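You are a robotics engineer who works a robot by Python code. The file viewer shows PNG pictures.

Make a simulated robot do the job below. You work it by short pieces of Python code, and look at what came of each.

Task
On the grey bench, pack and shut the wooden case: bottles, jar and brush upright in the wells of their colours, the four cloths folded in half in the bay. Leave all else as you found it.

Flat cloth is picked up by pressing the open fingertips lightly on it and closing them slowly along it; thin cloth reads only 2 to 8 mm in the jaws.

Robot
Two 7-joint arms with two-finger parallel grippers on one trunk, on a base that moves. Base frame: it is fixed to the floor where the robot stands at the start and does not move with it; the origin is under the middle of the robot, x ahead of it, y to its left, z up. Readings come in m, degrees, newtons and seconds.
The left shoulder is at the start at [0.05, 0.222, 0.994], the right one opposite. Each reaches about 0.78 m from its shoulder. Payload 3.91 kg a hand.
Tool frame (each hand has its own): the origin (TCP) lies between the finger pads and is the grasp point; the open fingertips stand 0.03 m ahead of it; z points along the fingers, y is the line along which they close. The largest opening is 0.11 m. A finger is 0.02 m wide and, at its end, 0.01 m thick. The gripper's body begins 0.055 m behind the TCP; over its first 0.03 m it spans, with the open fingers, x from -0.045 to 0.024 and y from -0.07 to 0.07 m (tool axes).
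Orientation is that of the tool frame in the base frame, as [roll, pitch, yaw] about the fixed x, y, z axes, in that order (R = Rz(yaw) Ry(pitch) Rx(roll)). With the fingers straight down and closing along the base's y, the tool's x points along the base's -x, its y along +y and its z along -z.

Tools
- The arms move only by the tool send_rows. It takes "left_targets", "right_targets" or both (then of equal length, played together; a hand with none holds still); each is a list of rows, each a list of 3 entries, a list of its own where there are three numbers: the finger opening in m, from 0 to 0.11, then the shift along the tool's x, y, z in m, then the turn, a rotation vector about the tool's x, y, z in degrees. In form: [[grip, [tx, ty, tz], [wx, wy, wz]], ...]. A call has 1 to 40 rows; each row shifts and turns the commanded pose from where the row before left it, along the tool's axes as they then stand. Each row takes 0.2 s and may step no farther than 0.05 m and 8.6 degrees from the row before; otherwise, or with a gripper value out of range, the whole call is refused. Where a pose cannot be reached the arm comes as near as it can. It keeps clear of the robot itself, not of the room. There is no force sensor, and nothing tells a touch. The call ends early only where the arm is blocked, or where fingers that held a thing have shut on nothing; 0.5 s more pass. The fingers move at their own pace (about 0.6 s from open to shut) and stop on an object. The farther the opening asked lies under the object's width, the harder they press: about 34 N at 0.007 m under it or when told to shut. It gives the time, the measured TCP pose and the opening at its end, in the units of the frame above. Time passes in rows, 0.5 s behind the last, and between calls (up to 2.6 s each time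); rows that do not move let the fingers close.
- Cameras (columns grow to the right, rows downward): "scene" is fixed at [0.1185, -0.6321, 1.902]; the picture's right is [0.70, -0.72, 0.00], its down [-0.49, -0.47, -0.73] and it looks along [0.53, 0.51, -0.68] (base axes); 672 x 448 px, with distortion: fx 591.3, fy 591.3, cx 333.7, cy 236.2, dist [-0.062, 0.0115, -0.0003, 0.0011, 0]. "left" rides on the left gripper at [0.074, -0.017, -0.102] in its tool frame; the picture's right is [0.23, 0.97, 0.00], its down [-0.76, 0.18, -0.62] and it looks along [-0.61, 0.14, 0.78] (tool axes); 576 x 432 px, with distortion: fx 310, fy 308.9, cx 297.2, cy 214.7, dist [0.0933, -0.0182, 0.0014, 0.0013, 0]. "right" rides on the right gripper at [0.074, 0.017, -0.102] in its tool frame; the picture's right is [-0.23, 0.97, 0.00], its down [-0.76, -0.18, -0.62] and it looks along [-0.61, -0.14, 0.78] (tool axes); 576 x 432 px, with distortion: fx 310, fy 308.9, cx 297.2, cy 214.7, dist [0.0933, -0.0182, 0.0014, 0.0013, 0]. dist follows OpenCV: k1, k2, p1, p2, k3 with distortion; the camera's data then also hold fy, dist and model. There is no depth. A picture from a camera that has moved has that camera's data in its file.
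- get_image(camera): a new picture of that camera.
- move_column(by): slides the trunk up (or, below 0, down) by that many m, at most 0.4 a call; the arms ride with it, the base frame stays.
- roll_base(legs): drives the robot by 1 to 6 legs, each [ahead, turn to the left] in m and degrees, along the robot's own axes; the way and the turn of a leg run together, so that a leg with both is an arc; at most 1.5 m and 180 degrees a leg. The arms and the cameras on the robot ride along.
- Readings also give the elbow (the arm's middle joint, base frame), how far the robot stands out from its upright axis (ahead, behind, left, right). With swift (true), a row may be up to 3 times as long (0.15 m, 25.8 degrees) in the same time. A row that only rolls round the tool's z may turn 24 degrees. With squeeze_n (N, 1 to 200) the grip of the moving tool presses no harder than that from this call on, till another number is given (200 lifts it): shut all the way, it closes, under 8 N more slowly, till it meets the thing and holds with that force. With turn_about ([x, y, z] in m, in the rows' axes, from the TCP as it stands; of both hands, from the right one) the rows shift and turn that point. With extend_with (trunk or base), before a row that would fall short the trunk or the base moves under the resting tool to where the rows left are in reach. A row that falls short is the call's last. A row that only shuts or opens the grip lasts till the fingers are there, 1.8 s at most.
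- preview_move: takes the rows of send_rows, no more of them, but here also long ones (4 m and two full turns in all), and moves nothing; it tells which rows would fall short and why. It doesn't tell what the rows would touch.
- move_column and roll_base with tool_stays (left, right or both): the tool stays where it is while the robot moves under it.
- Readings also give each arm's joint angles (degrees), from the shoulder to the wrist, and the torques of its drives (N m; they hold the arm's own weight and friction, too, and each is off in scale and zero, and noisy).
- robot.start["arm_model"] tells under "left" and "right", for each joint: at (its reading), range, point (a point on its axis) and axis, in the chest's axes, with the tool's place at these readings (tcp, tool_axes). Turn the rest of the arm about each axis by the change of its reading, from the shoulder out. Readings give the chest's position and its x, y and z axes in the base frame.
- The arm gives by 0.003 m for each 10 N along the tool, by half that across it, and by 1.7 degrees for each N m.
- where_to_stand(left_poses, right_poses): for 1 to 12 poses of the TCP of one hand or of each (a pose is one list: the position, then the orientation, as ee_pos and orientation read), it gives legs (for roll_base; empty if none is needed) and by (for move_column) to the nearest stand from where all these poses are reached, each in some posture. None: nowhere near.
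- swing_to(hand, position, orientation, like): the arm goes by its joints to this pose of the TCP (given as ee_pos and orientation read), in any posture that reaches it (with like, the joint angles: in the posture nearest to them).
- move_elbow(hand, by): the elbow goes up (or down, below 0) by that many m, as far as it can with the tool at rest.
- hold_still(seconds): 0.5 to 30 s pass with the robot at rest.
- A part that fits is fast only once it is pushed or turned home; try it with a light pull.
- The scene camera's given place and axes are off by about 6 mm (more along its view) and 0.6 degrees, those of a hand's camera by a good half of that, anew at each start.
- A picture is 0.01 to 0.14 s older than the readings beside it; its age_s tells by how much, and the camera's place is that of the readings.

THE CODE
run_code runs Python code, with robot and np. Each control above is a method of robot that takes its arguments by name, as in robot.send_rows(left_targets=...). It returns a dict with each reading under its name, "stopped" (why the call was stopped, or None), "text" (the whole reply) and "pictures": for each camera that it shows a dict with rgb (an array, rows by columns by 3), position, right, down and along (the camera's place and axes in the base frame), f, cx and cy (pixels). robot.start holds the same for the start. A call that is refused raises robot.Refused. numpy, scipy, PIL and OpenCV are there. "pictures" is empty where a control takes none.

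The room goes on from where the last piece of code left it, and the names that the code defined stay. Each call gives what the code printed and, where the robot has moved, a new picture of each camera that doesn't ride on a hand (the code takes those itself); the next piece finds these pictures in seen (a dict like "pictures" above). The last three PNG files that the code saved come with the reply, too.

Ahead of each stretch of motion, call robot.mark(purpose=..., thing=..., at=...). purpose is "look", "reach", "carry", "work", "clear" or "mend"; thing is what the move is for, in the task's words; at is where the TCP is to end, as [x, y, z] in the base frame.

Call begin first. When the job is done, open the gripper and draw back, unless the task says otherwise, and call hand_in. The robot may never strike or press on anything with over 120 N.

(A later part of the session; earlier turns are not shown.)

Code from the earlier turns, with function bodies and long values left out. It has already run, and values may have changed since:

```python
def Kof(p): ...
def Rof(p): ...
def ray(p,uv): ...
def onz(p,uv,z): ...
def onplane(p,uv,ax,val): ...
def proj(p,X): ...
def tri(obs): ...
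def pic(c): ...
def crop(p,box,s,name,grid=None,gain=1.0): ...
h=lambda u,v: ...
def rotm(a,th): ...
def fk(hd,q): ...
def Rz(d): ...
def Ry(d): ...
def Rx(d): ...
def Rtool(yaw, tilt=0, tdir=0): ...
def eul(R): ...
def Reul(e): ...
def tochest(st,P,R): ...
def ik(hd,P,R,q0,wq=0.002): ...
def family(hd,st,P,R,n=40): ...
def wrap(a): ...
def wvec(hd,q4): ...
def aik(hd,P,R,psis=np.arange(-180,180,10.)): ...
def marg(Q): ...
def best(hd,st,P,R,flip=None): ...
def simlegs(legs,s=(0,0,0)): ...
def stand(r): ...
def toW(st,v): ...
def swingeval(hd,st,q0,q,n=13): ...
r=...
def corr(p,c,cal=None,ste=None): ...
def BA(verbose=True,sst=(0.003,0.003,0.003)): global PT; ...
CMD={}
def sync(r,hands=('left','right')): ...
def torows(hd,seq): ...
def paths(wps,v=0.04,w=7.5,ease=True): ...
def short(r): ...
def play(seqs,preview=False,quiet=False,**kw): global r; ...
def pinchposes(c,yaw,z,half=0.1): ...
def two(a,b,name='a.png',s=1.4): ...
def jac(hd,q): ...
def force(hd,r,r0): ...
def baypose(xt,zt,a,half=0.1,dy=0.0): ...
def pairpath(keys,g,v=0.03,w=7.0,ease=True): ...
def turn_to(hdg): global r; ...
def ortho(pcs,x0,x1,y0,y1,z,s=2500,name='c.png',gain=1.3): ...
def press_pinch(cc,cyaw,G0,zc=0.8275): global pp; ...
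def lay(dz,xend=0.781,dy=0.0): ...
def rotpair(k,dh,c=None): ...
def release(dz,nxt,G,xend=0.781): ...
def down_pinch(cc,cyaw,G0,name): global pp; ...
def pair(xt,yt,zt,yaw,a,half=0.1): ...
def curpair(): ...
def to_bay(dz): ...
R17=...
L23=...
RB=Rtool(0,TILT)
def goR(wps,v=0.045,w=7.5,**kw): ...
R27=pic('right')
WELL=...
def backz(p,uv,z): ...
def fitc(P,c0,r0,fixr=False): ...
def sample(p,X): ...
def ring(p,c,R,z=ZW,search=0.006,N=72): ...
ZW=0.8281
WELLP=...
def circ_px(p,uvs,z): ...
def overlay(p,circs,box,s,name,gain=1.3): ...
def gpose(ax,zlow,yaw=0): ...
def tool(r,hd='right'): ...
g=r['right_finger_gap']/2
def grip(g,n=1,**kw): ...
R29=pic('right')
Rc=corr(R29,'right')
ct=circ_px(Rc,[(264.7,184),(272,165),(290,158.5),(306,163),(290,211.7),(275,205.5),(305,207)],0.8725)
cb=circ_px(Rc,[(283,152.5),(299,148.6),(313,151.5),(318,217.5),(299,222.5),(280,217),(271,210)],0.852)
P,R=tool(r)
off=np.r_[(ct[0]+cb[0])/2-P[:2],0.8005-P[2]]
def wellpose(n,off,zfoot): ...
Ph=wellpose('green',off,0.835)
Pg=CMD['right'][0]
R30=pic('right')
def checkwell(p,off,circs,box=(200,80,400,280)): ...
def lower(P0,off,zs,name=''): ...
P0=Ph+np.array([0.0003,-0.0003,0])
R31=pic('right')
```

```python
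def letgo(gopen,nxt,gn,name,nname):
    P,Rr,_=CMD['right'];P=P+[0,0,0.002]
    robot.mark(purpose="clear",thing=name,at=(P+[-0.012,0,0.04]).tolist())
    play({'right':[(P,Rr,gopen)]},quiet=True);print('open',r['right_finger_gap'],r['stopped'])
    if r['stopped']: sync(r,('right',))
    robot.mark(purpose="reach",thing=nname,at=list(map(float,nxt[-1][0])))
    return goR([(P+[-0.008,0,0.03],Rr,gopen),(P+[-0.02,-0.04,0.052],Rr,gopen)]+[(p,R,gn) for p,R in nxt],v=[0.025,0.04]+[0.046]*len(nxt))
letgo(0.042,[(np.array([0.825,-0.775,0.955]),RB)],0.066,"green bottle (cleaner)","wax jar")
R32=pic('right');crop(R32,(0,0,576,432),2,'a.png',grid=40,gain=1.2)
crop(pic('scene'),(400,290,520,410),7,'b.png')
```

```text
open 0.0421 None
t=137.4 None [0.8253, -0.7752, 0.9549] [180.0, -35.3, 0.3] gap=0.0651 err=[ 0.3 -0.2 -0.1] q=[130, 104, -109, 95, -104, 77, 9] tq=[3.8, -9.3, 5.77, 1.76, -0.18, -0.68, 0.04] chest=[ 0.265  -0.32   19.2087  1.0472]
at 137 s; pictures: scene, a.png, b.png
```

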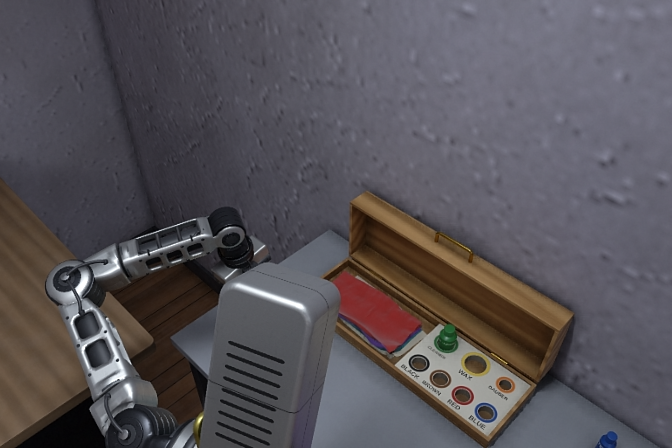

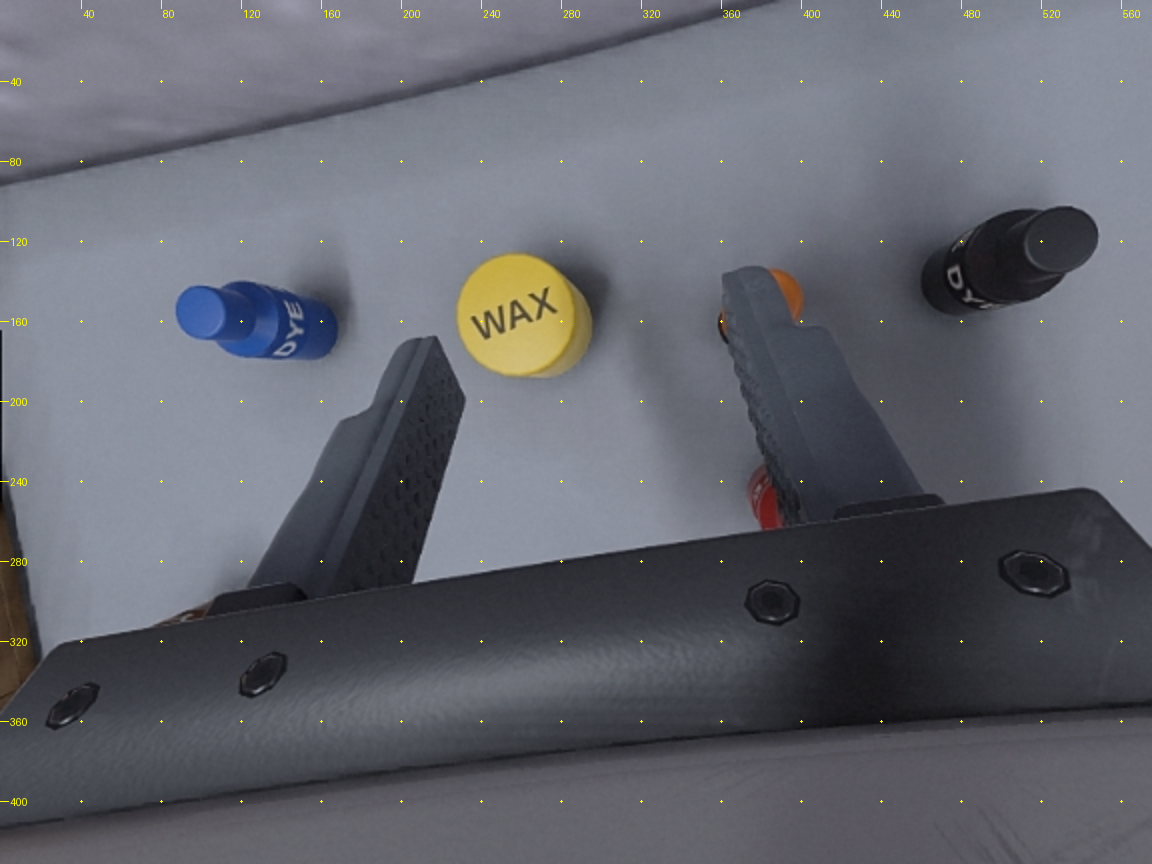

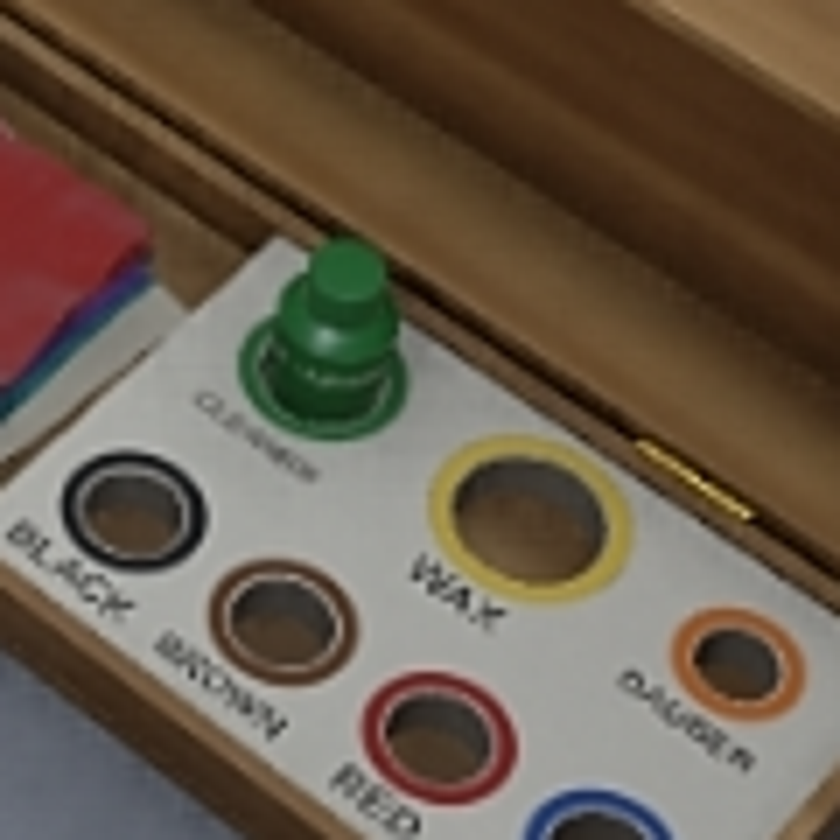

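```python
crop(R32,(215,110,315,210),9,'a.png',grid=10,gain=1.2)
crop(L23,(500,240,576,320),11,'b.png',grid=10,gain=1.4)
crop(R32,(450,85,560,175),9,'c.png',grid=10,gain=1.8)
```

```text
at 137 s; pictures: a.png, b.png, c.png
```

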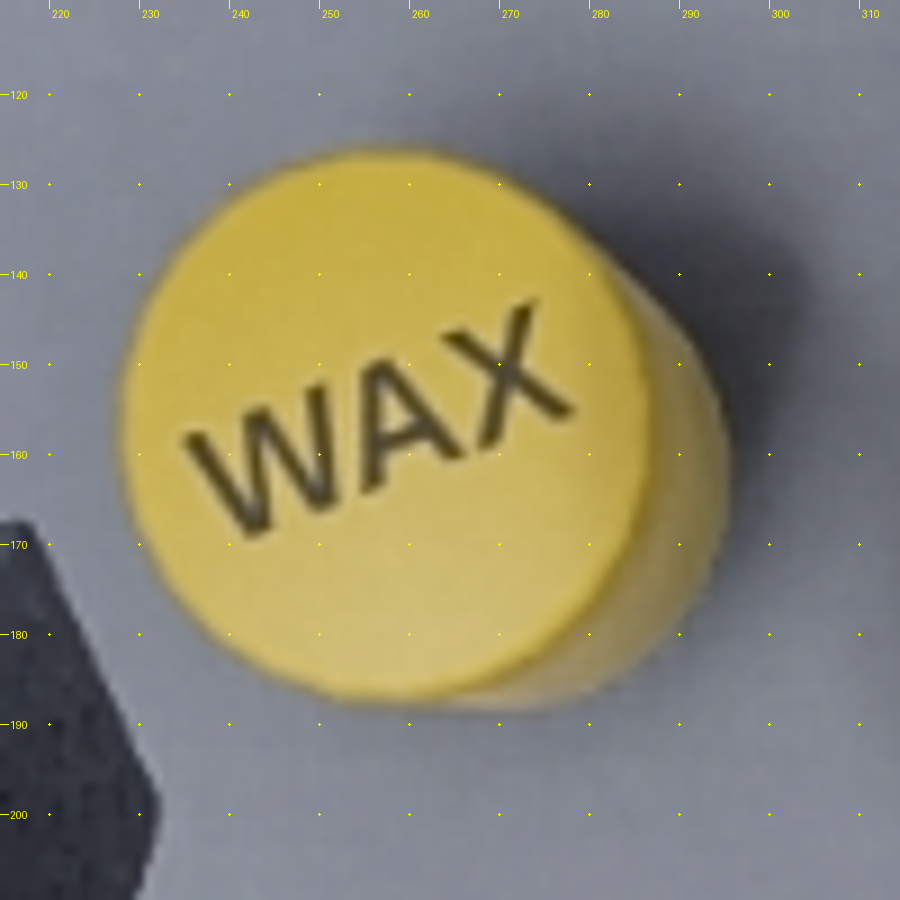

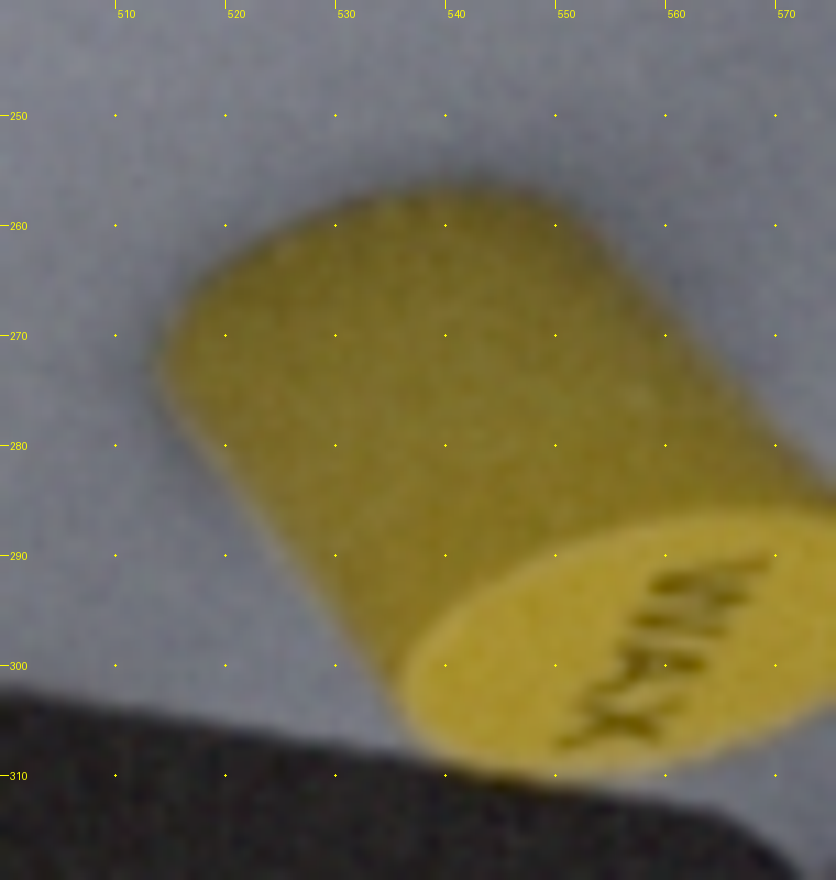

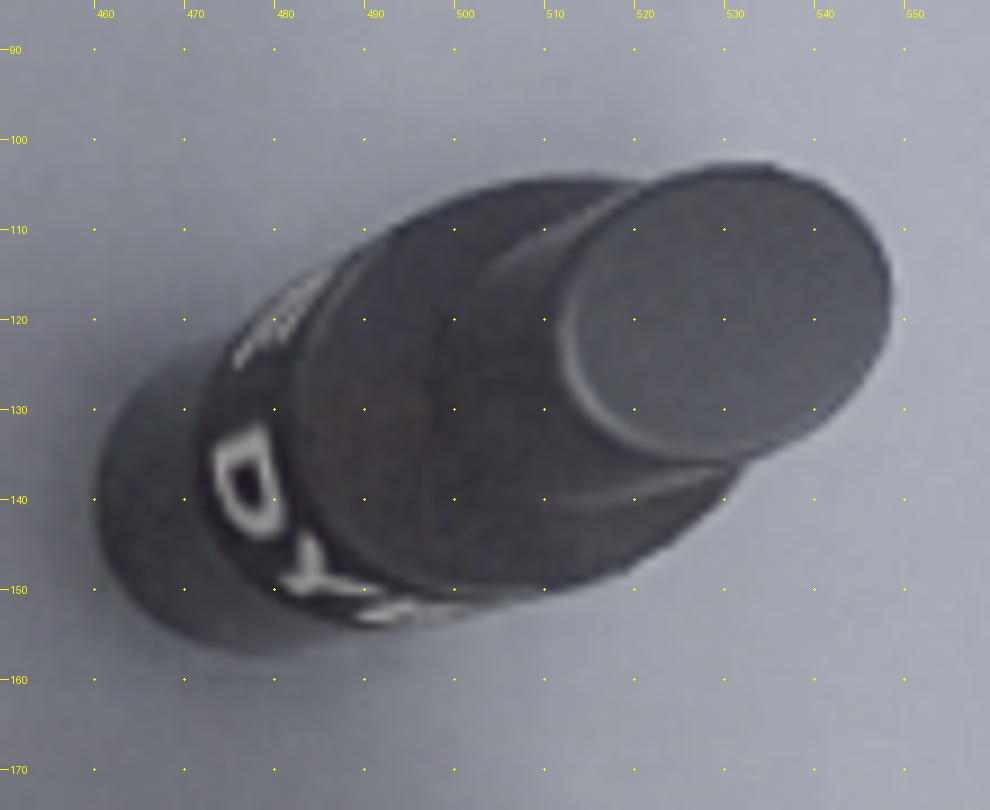

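```python
Rc=corr(R32,'right');Lc=corr(L23,'left')
wt=tri([(Rc,(257.3,156.5)),(Lc,(558.5,298))]);print(wt)
print('wax top',circ_px(Rc,[(227.7,157),(257,125.5),(287,156),(257,187.6),(236.5,135),(278,134.5),(236.5,179)],wt[0][2]))
print('wax foot',circ_px(Rc,[(290,146),(295.7,161),(291,177),(280,186.5),(271,188.5)],0.8005))
print('black cap',circ_px(Rc,[(531,102.5),(548.8,118),(528,136),(511.5,122),(544,128.5),(520,105.5)],0.8665))
print('black foot',circ_px(Rc,[(460,141),(465,152),(477,157),(464,130)],0.8005))
print('blue cap',onz(Rc,(100,155),0.8665),tri([(Rc,(100,155)),(corr(R27,'right'),(447,63.3))]))
print('daub',[onz(Rc,(386,149),z) for z in (0.86,0.87,0.88)])
crop(R17,(470,215,576,270),10,'a.png',grid=10,gain=1.4)
crop(R32,(340,115,420,195),10,'b.png',grid=10,gain=1.4)
```

```text
(array([ 0.8666, -0.7385,  0.8469]), [0.0004, 0.0004])
wax top (array([ 0.8659, -0.7385]), 0.023)
wax foot (array([ 0.8663, -0.7379]), 0.0234)
black cap (array([ 0.8505, -0.9097]), 0.0095)
black foot (array([ 0.85, -0.91]), 0.014)
blue cap [ 0.8858 -0.63    0.8665] (array([ 0.8862, -0.6289,  0.8652]), [0.0001, 0.0001])
daub [array([ 0.8513, -0.8297,  0.86  ]), array([ 0.8502, -0.8282,  0.87  ]), array([ 0.8492, -0.8266,  0.88  ])]
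at 137 s; pictures: a.png, b.png
```

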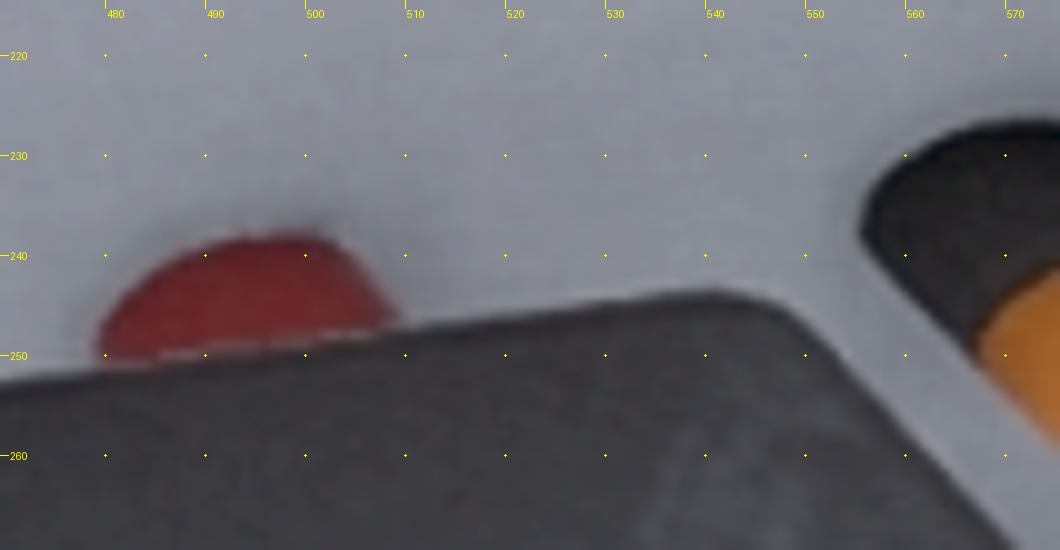

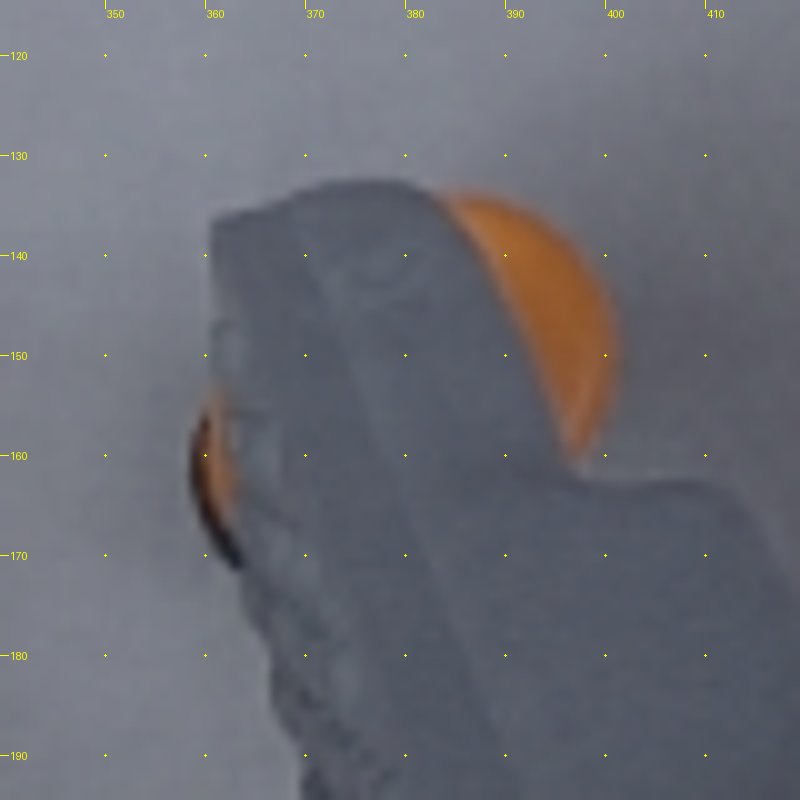

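```python
ax=np.array([0.866,-0.7385]);Pg=gpose(ax,0.827)+[0,-0.001,0]
robot.mark(purpose="reach",thing="wax jar",at=Pg.tolist())
goR([(Pg+[-0.008,-0.002,0.04],RB,0.064),(Pg,RB,0.064)],v=[0.04,0.02])
R33=pic('right');Rc=corr(R33,'right')
overlay(Rc,[(ax[0],ax[1],0.847,0.023)],(180,40,576,280),3,'b.png')
o=None
```

```text
t=138.7 None [0.856, -0.7388, 0.8574] [179.8, -35.3, 0.3] gap=0.0651 err=[1.  0.7 0.1] q=[120, 99, -122, 94, -106, 54, 20] tq=[5.06, -6.46, 6.01, 0.77, -0.3, -0.63, -0.01] chest=[ 0.2651 -0.32   19.2087  1.0472]
at 139 s; pictures: scene, b.png
```

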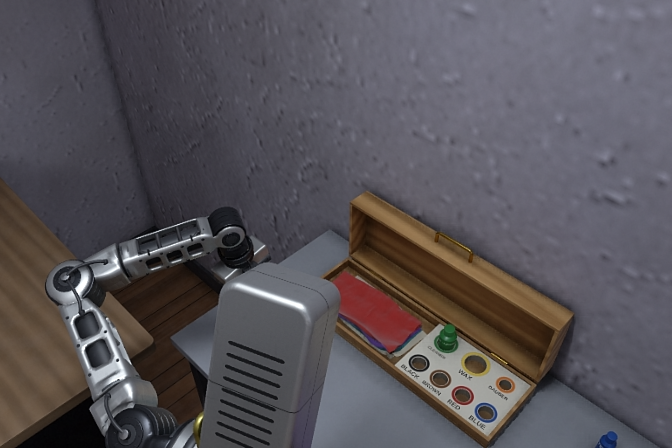

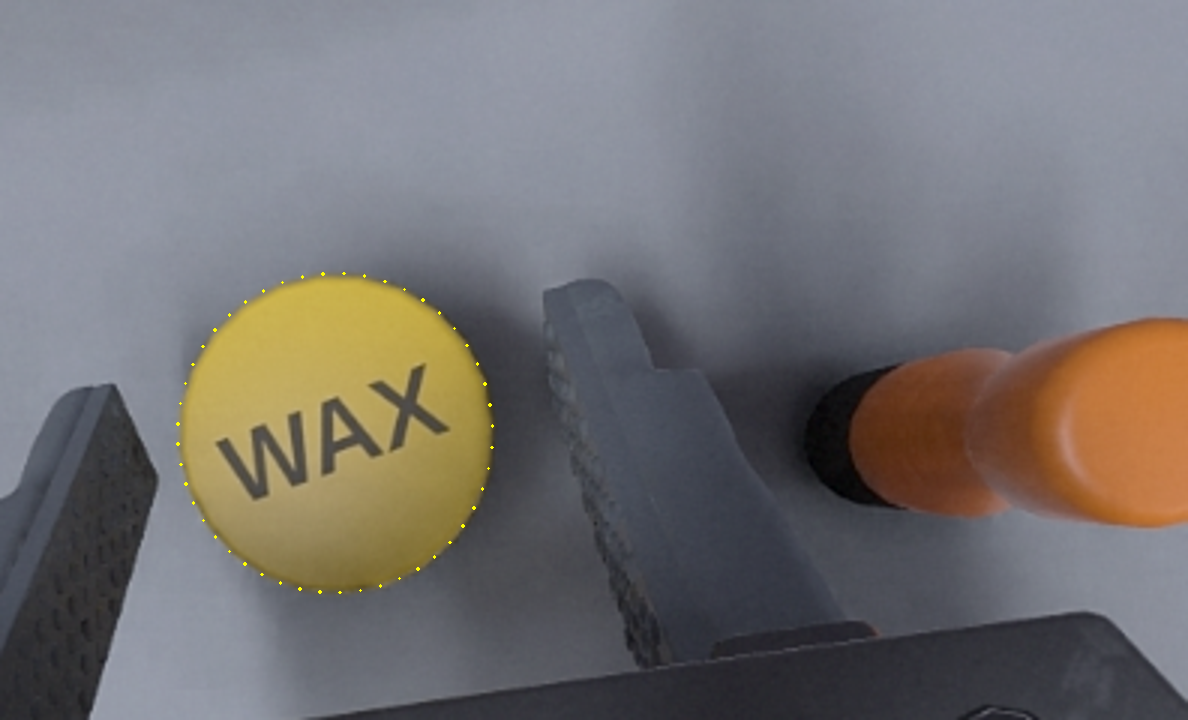

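```python
def topfit(p,c,R,z,w=0.002,N=90,fixr=False):
    c=np.array(c[:2],float);th=np.linspace(0,2*np.pi,N,endpoint=False);U=np.c_[np.cos(th),np.sin(th)]
    for it in range(3):
        rs=np.linspace(R-w,R+w,41)
        X=np.concatenate([c+U[:,None,:]*rs[None,:,None],np.full((N,len(rs),1),z)],-1)
        col,ok=sample(p,X);gr=np.linalg.norm(col[:,6:]-col[:,:-6],axis=-1);i=gr.argmax(1);gm=gr.max(1)
        good=ok.all(1)&(gm>10)&(i>0)&(i<gr.shape[1]-1)
        E=c+U[good]*rs[i[good]+3][:,None]
        c,rr,e=fitc(E,c,R,fixr);w=0.0014
    return c,round(float(rr),4),round(float((e<0.0004).sum()/N),2)
grip(0.0,squeeze_n=15)
R34=pic('right');Rc=corr(R34,'right');P,R=tool(r)
t=topfit(Rc,ax,0.023,0.847);print(t)
off=np.r_[t[0]-P[:2],0.8005-P[2]];print(off)
def carry(n,off,zc=0.888,via=None):
    global Ph
    Ph=wellpose(n,off,0.835);Pg=CMD['right'][0];zc=zc-off[2]
    sg=np.sign(Ph[1]-Pg[1])
    A=np.array([Pg[0]-0.003,Pg[1]+sg*0.003,Pg[2]+0.55*(zc-Pg[2])]);B=np.array([Pg[0]+(Ph[0]-Pg[0])*0.1-0.004,Pg[1]+sg*0.04,zc]);C=np.array([Ph[0]-0.003,Ph[1]-sg*0.03,zc-0.012]);D=Ph+[0,-sg*0.002,0.014]
    return goR([(p,RB,0) for p in (A,B,C,D,Ph)],v=[0.026,0.035,0.044,0.03,0.018])
if r['right_finger_gap']>0.04:
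    robot.mark(purpose="carry",thing="wax jar",at=wellpose('wax',off,0.808).tolist())
    carry('wax',off)
    R35=pic('right');foot,d=checkwell(R35,off,[(0.0465,0.023)])
    print(topfit(corr(R35,'right'),foot,0.023,foot[2]+0.0465),WELLP['wax'])
    crop(R35,(0,0,576,432),2,'a.png',grid=40,gain=1.2)
```

```text
t 140.1 gap 0.0452 [0.8559, -0.7391, 0.8578] None
(array([ 0.8657, -0.7387]), 0.0227, 0.88)
[ 0.0098  0.0004 -0.0573]
clock: 141.3
left_ee_pos: [0.6003, 0.0799, 0.9803]
left_orientation: [169.9, 0.0, 89.8]
left_finger_gap: 0.0398
left_joint angles: [119.4, 58.7, -104.4, 104.5, 103.0, -87.8, -64.6]
left_joint torques: [9.97, -3.21, 6.4, -1.11, -0.1, 0.0, 0.0]
left_elbow: [0.302, 0.187, 1.127]
right_ee_pos: [0.8525, -0.7123, 0.9365]
right_orientation: [179.9, -35.4, 0.2]
right_finger_gap: 0.0316
right_joint angles: [126.3, 97.1, -114.0, 98.9, -105.6, 69.7, 22.5]
right_joint torques: [5.55, -7.17, 5.88, 0.94, -0.28, -0.63, 0.03]
right_elbow: [0.474, -0.798, 1.029]
right joints allow a turn about the tool's z of: [150.0, -190.0]
trunk travel left (down, up): [-0.289, 0.194]
robot x, y, heading: [0.265, -0.3207, 19.0]
stands out: [0.5, 0.29, 0.53, 0.61]
chest position: [0.2651, -0.3201, 1.0469]
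chest axes: [[0.9443, 0.329, 0.0], [-0.329, 0.9443, 0.0001], [0.0001, -0.0001, 1.0]]
stopped in row 4 (right hand): the held thing left the tool; the commanded pose is now the measured one
t=141.3 stopped in row 4 (right hand): the held thing left the tool; the commanded pose is now the measured one [0.8525, -0.7123, 0.9365] [179.9, -35.4, 0.2] gap=0.0316 err=[  -8.  -380.3   44.2] q=[126, 97, -114, 99, -106, 70, 22] tq=[5.55, -7.17, 5.88, 0.94, -0.28, -0.63, 0.03] chest=[ 0.2651 -0.3201 19.2087  1.0469]
foot [ 0.8627 -0.7119  0.8793]
(array([ 0.8617, -0.7116]), 0.023, 0.12) [ 0.8703 -0.3316]
at 141 s; pictures: scene, b.png, a.png
```

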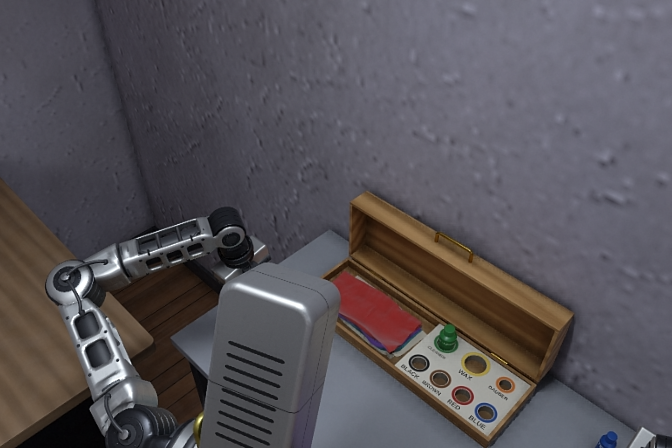

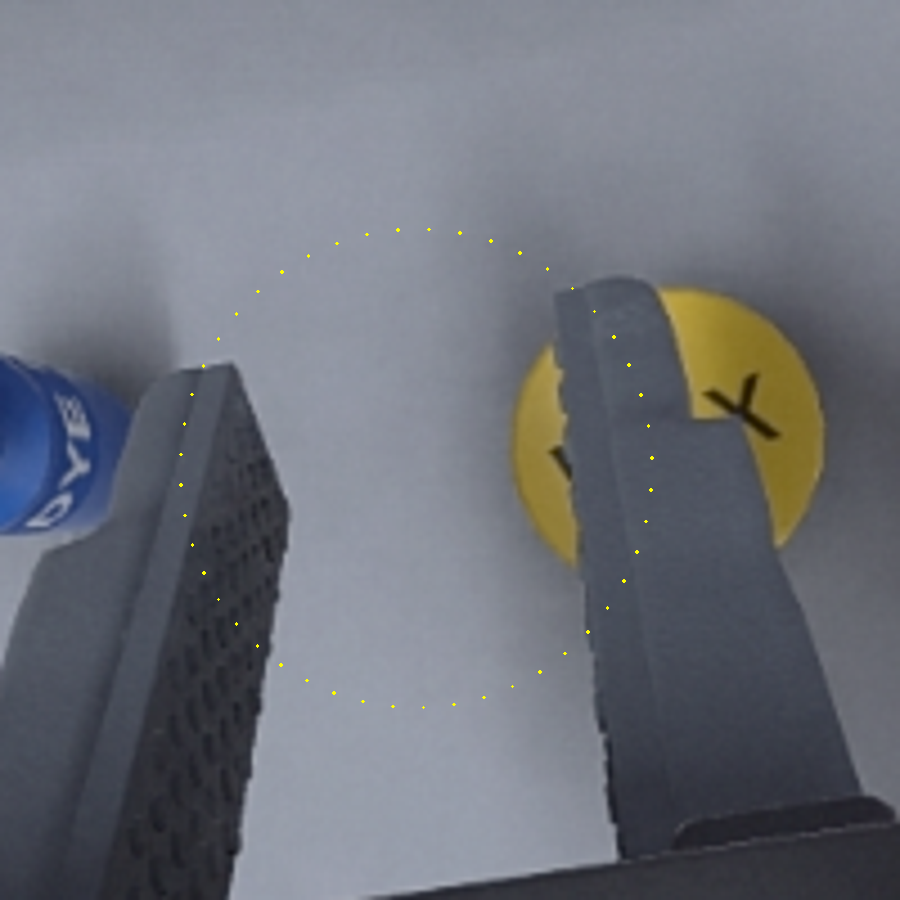

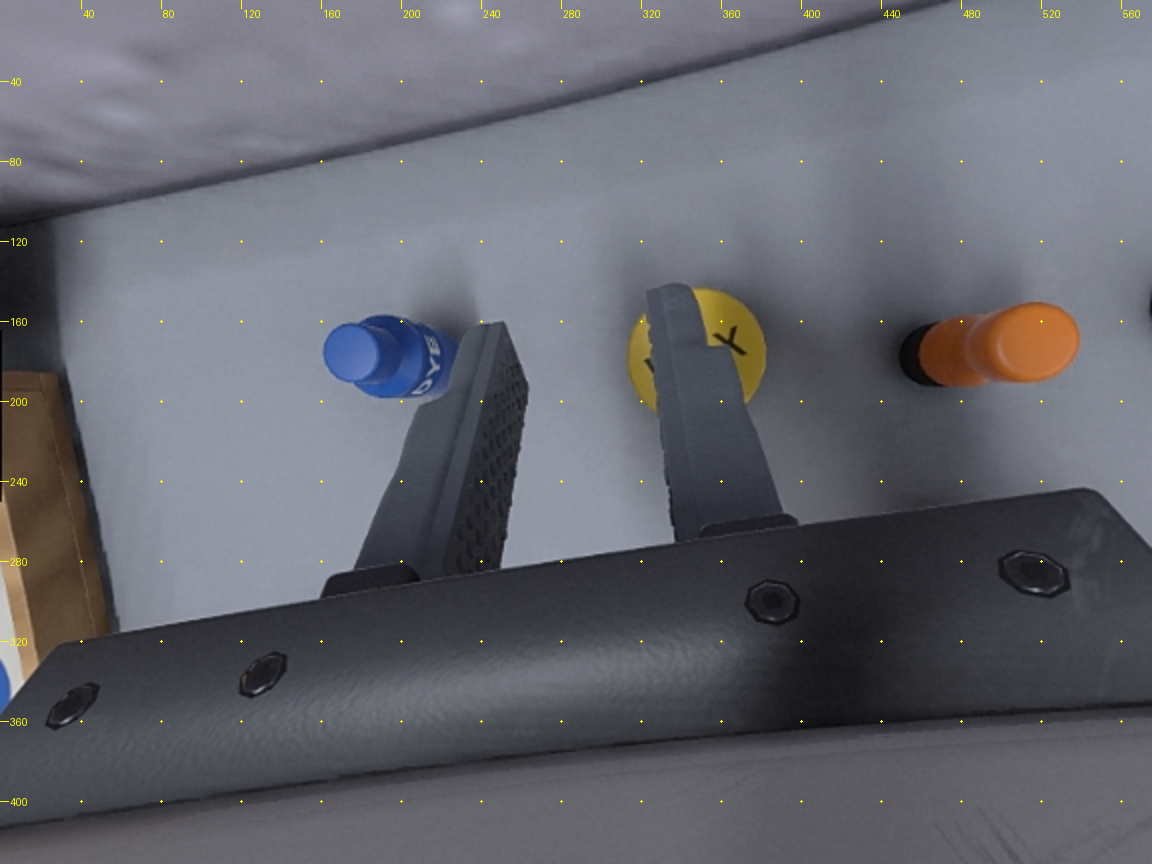

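```python
Rc=corr(R35,'right');print('jar now',topfit(Rc,ax,0.0227,0.847))
crop(R34,(200,80,400,280),4.5,'a.png',grid=20,gain=1.3)
crop(R35,(440,135,550,205),9,'b.png',grid=10,gain=1.4)
print(R34['age_s'])
```

```text
jar now (array([ 0.8641, -0.7385]), 0.0228, 0.54)
0.036
at 141 s; pictures: a.png, b.png
```

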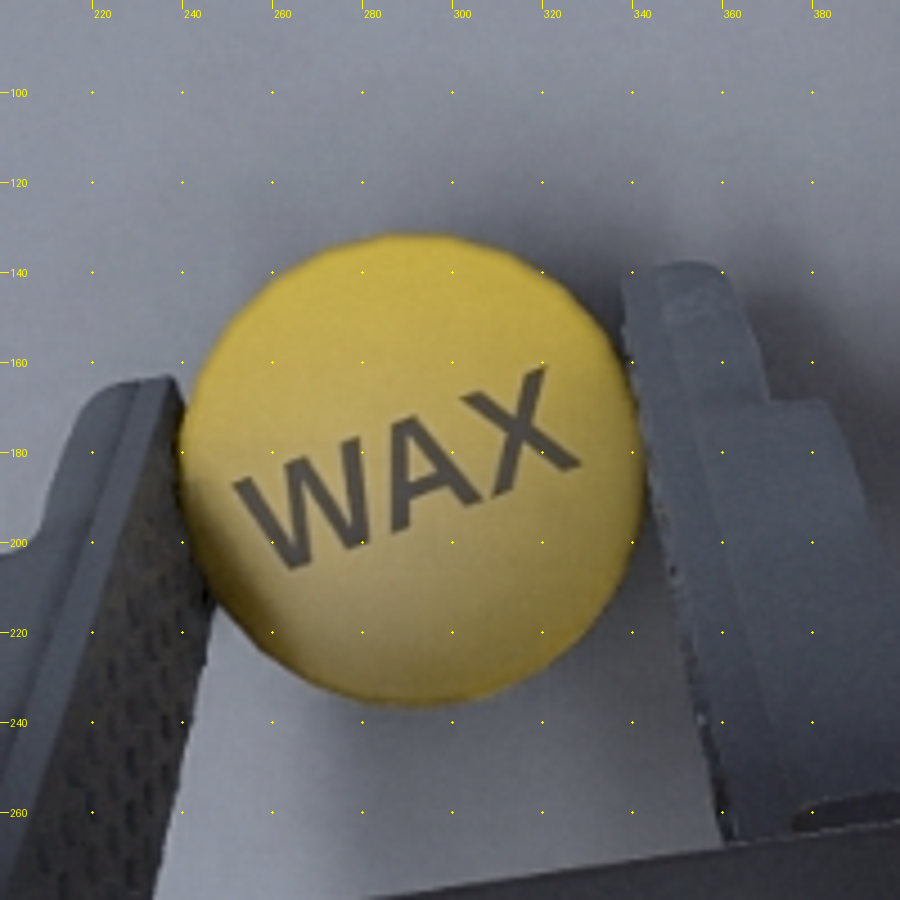

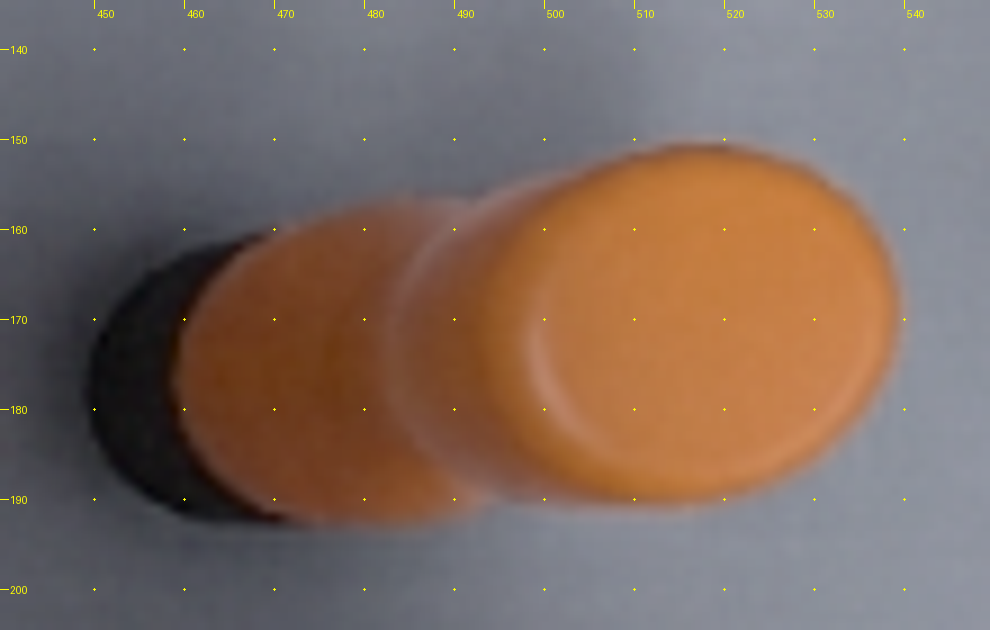

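```python
sync(r,('right',));CMD['right']=CMD['right'][:2]+(0.064,)
ax=np.array([0.8643,-0.7385]);Pg=gpose(ax,0.825)+[0.003,-0.001,0]
robot.mark(purpose="mend",thing="wax jar (grip it anew)",at=Pg.tolist())
goR([(Pg+[-0.004,0.002,0.05],RB,0.066),(Pg,RB,0.066)],v=[0.02,0.02],squeeze_n=28)
print(topfit(corr(pic('right'),'right'),ax,0.0227,0.847))
grip(0.0,n=3)
R36=pic('right');Rc=corr(R36,'right');P,R=tool(r);r36=r
t=topfit(Rc,ax,0.0227,0.847);print(t)
off=np.r_[t[0]-P[:2],0.8005-P[2]];print(off)
crop(R36,(200,80,400,280),4.5,'a.png',grid=20,gain=1.3)
```

```text
t=143.2 None [0.8562, -0.7398, 0.8553] [-179.7, -35.1, 0.0] gap=0.0651 err=[-0.1 -0.3  0. ] q=[118, 99, -121, 94, -105, 54, 20] tq=[5.16, -6.53, 6.19, 0.47, -0.05, -0.61, -0.06] chest=[ 0.265  -0.32   19.2087  1.047 ]
(array([ 0.8642, -0.7386]), 0.0228, 0.98)
t 144.7 gap 0.0449 [0.8563, -0.7396, 0.8553] None
(array([ 0.864, -0.739]), 0.0228, 0.87)
[ 0.0077  0.0006 -0.0548]
at 145 s; pictures: scene, a.png
```

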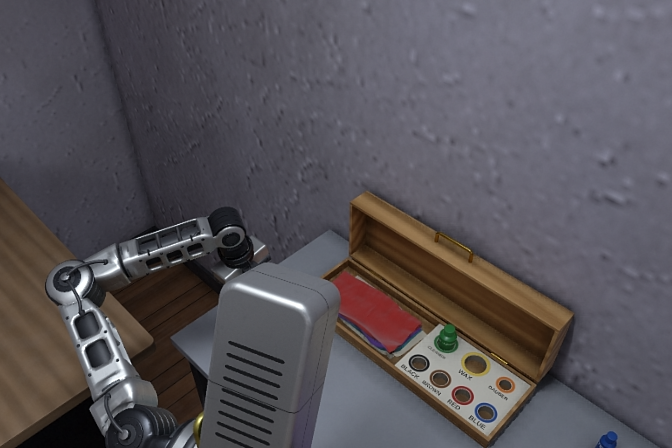

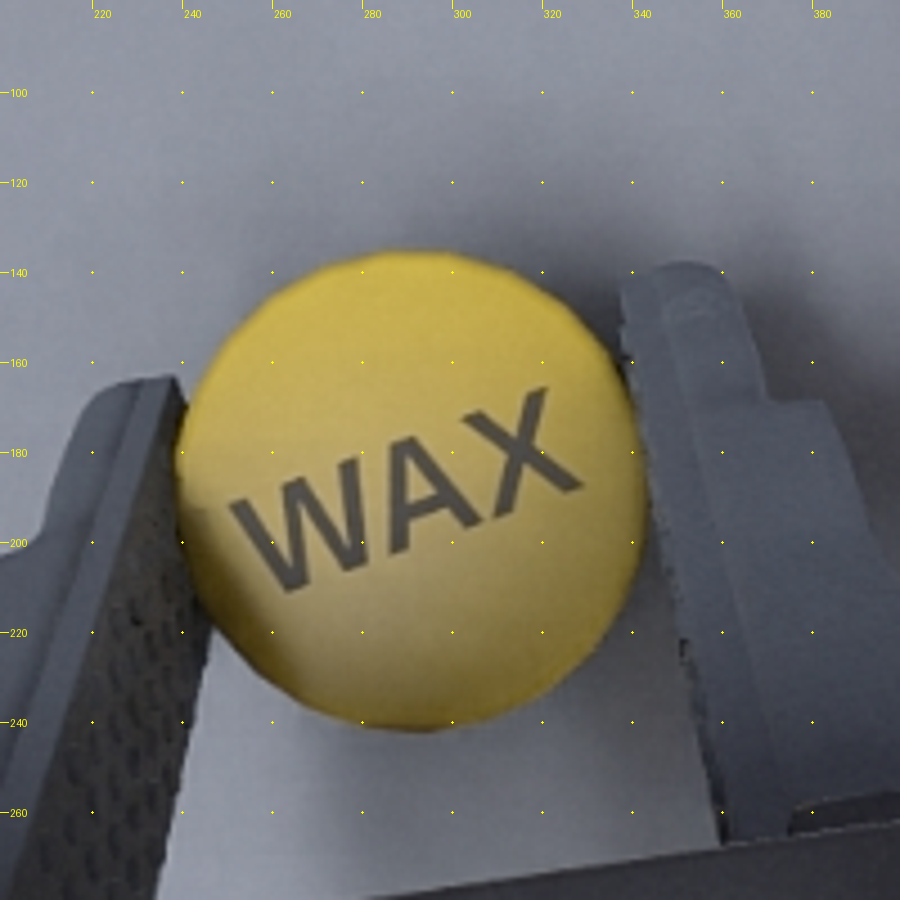

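```python
robot.mark(purpose="carry",thing="wax jar",at=wellpose('wax',off,0.808).tolist())
Pg=CMD['right'][0]
goR([(Pg+[0,0,0.02],RB,0)],v=0.008)
R37=pic('right');Rc=corr(R37,'right');P,R=tool(r)
t=topfit(Rc,P[:2]+off[:2],0.0227,P[2]+off[2]+0.0465);print(t,t[0]-P[:2],'F',force('right',r,r36))
crop(R37,(200,80,400,280),4.5,'a.png',grid=20,gain=1.3)
```

```text
t=145.7 None [0.8561, -0.7401, 0.8752] [-179.7, -35.0, 0.0] gap=0.0449 err=[-0.2 -0.6 -0.1] q=[119, 99, -118, 94, -104, 58, 19] tq=[6.28, -6.68, 6.81, 0.79, -0.1, -0.57, -0.03] chest=[ 0.2651 -0.32   19.2087  1.047 ]
(array([ 0.8638, -0.7394]), 0.0227, 0.84) [0.0077 0.0007] F -1.6276549080359557
at 146 s; pictures: scene, a.png
```

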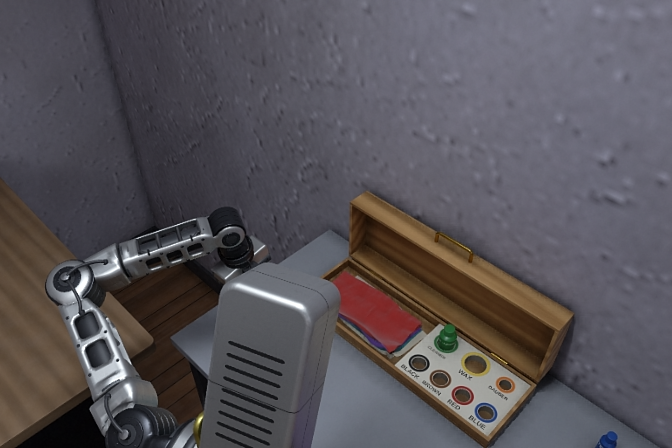

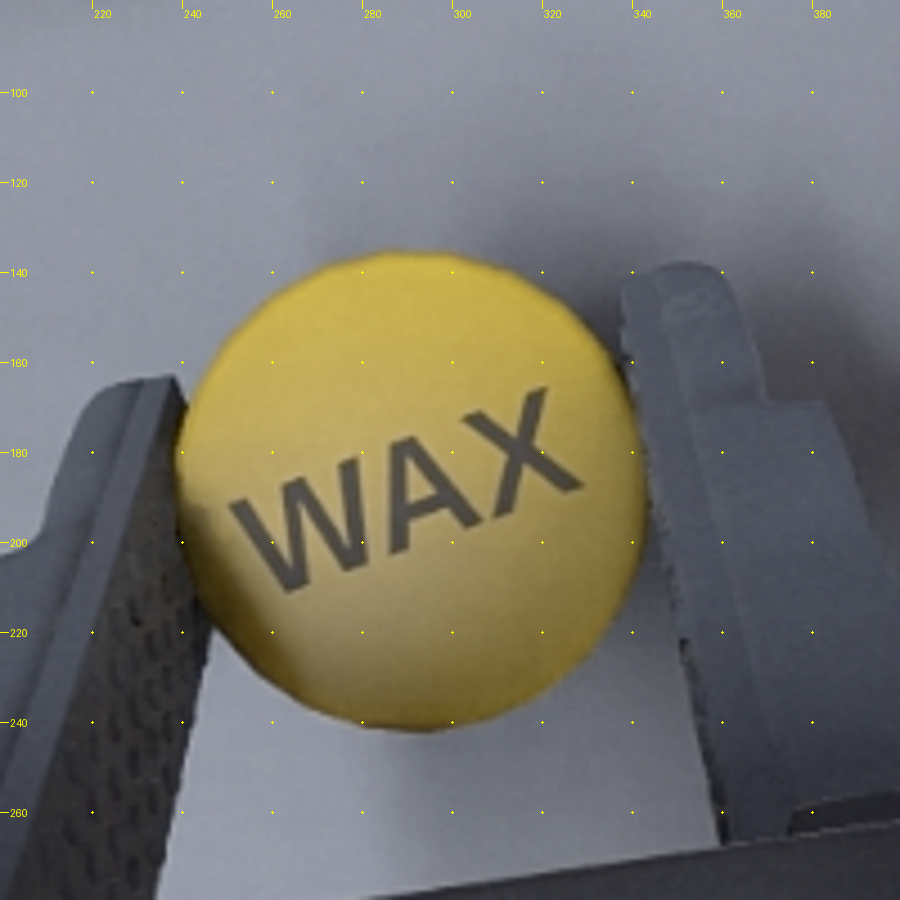

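```python
if carry('wax',off):
    R38=pic('right');foot,d=checkwell(R38,off,[(0.0465,0.0227)])
    print(topfit(corr(R38,'right'),foot,0.0227,foot[2]+0.0465),WELLP['wax'])
crop(pic('right'),(0,0,576,432),2,'a.png',grid=40,gain=1.2)
```

```text
t=148.9 None [0.8625, -0.3323, 0.8899] [-179.8, -35.0, 0.0] gap=0.0449 err=[-0.1 -0.1  0.1] q=[108, 39, -115, 99, -114, 69, 87] tq=[14.53, -0.49, 5.33, -0.8, -0.7, -0.16, 0.02] chest=[ 0.2651 -0.3199 19.2087  1.0474]
daub seen off by mm [-0.3 -0.3] 0.0201 0.74
foot [ 0.8702 -0.3316  0.8351]
(array([ 0.8703, -0.3313]), 0.0226, 0.74) [ 0.8703 -0.3316]
at 149 s; pictures: scene, b.png, a.png
```

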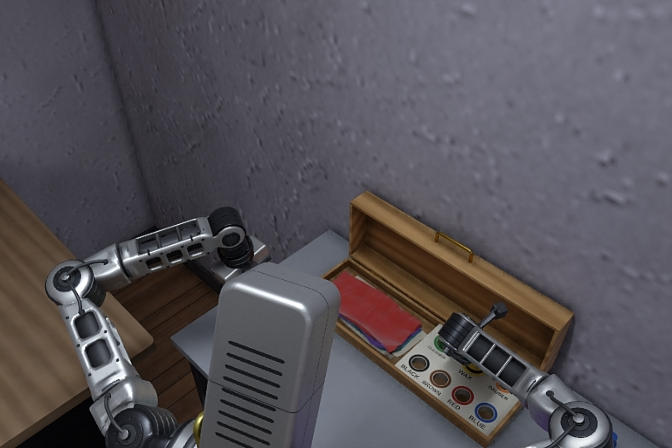

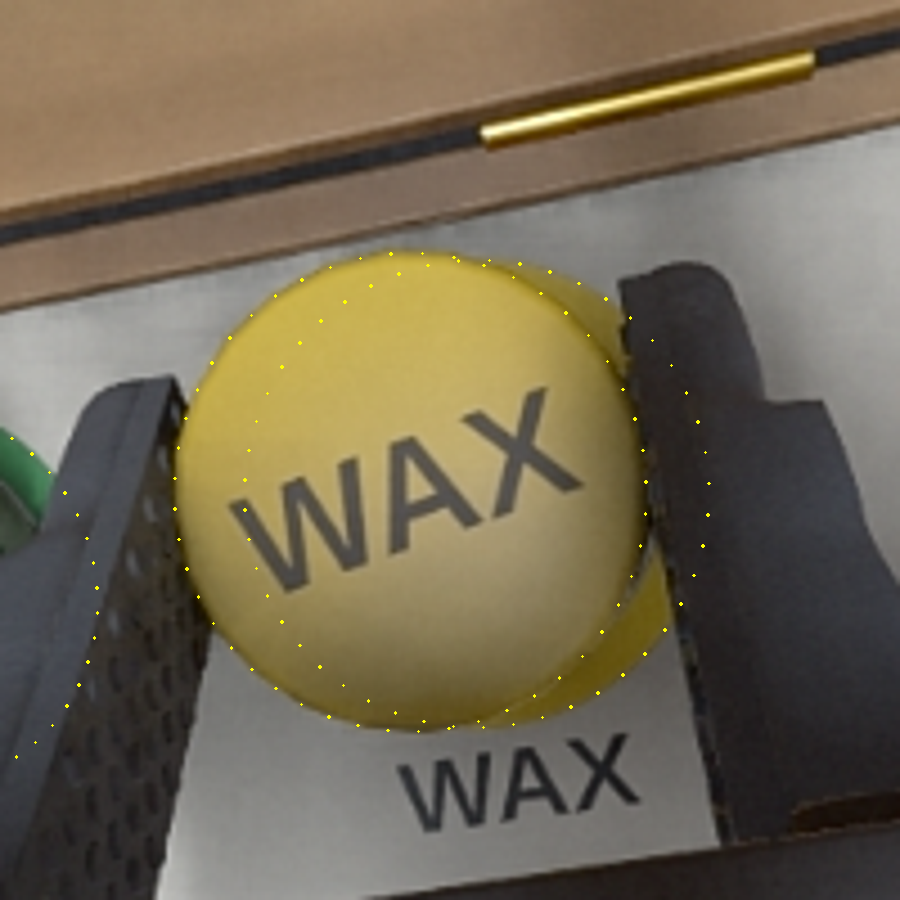

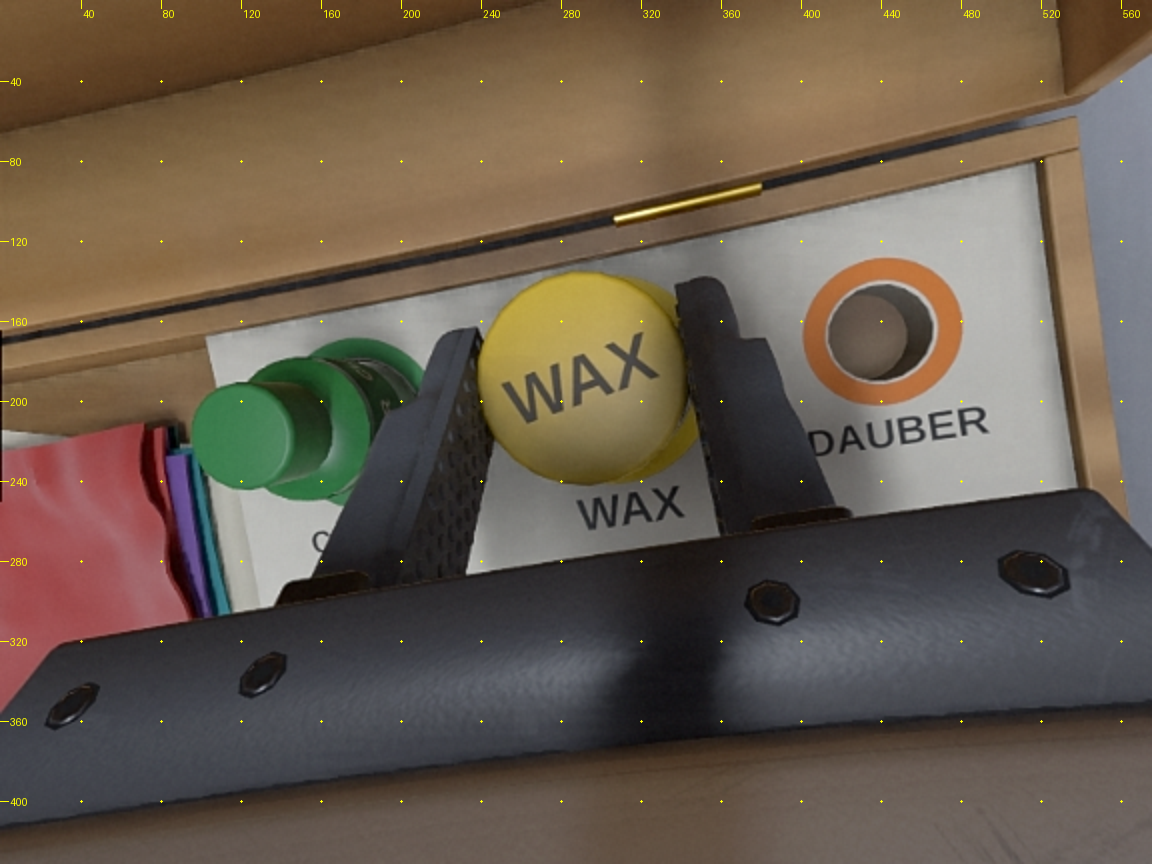

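```python
P0=Ph+np.array([-0.0003,-0.0004,0])
lower(P0,off,[0.820,0.8068])
Rc=corr(R35,'right');Rb=corr(R33,'right')
print('foot',circ_px(Rc,[(449.3,178),(452,168),(459,162.8),(453,187),(463,192.5)],0.8005))
for z in (0.855,0.86,0.865,0.87): print(z,'rim',circ_px(Rc,[(517,150.3),(531,154.5),(539.7,169),(532,184),(514,191)],z),circ_px(corr(R32,'right'),[(387,133.8),(396,138),(401.5,150),(398,161)],z))
dx,dy=circ_px(Rc,[(449.3,178),(452,168),(459,162.8),(453,187),(463,192.5)],0.8005)[0]
overlay(Rb,[(dx,dy,0.8005,0.012),(dx,dy,0.815,0.012),(dx,dy,0.83,0.012),(dx,dy,0.85,0.011),(dx,dy,0.862,0.012)],(430,120,576,240),7,'a.png')
```

```text
foot cmd 0.8200 at 0.8202 err [-0.4 -0.2  0.2] F -0.3 gap 0.0449 ori [-179.8, -35.0, 0.0] None
foot cmd 0.8068 at 0.8085 err [0.4 0.1 1.7] F 2.3 gap 0.0449 ori [-179.8, -35.1, 0.0] None
foot (array([ 0.8499, -0.8275]), 0.0122)
0.855 rim (array([ 0.8492, -0.8328]), 0.0117) (array([ 0.8506, -0.8283]), 0.012)
0.86 rim (array([ 0.8494, -0.8303]), 0.0114) (array([ 0.8501, -0.8276]), 0.0117)
0.865 rim (array([ 0.8495, -0.8278]), 0.0111) (array([ 0.8496, -0.8269]), 0.0115)
0.87 rim (array([ 0.8497, -0.8254]), 0.0109) (array([ 0.8491, -0.8261]), 0.0112)
at 151 s; pictures: scene, a.png
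```

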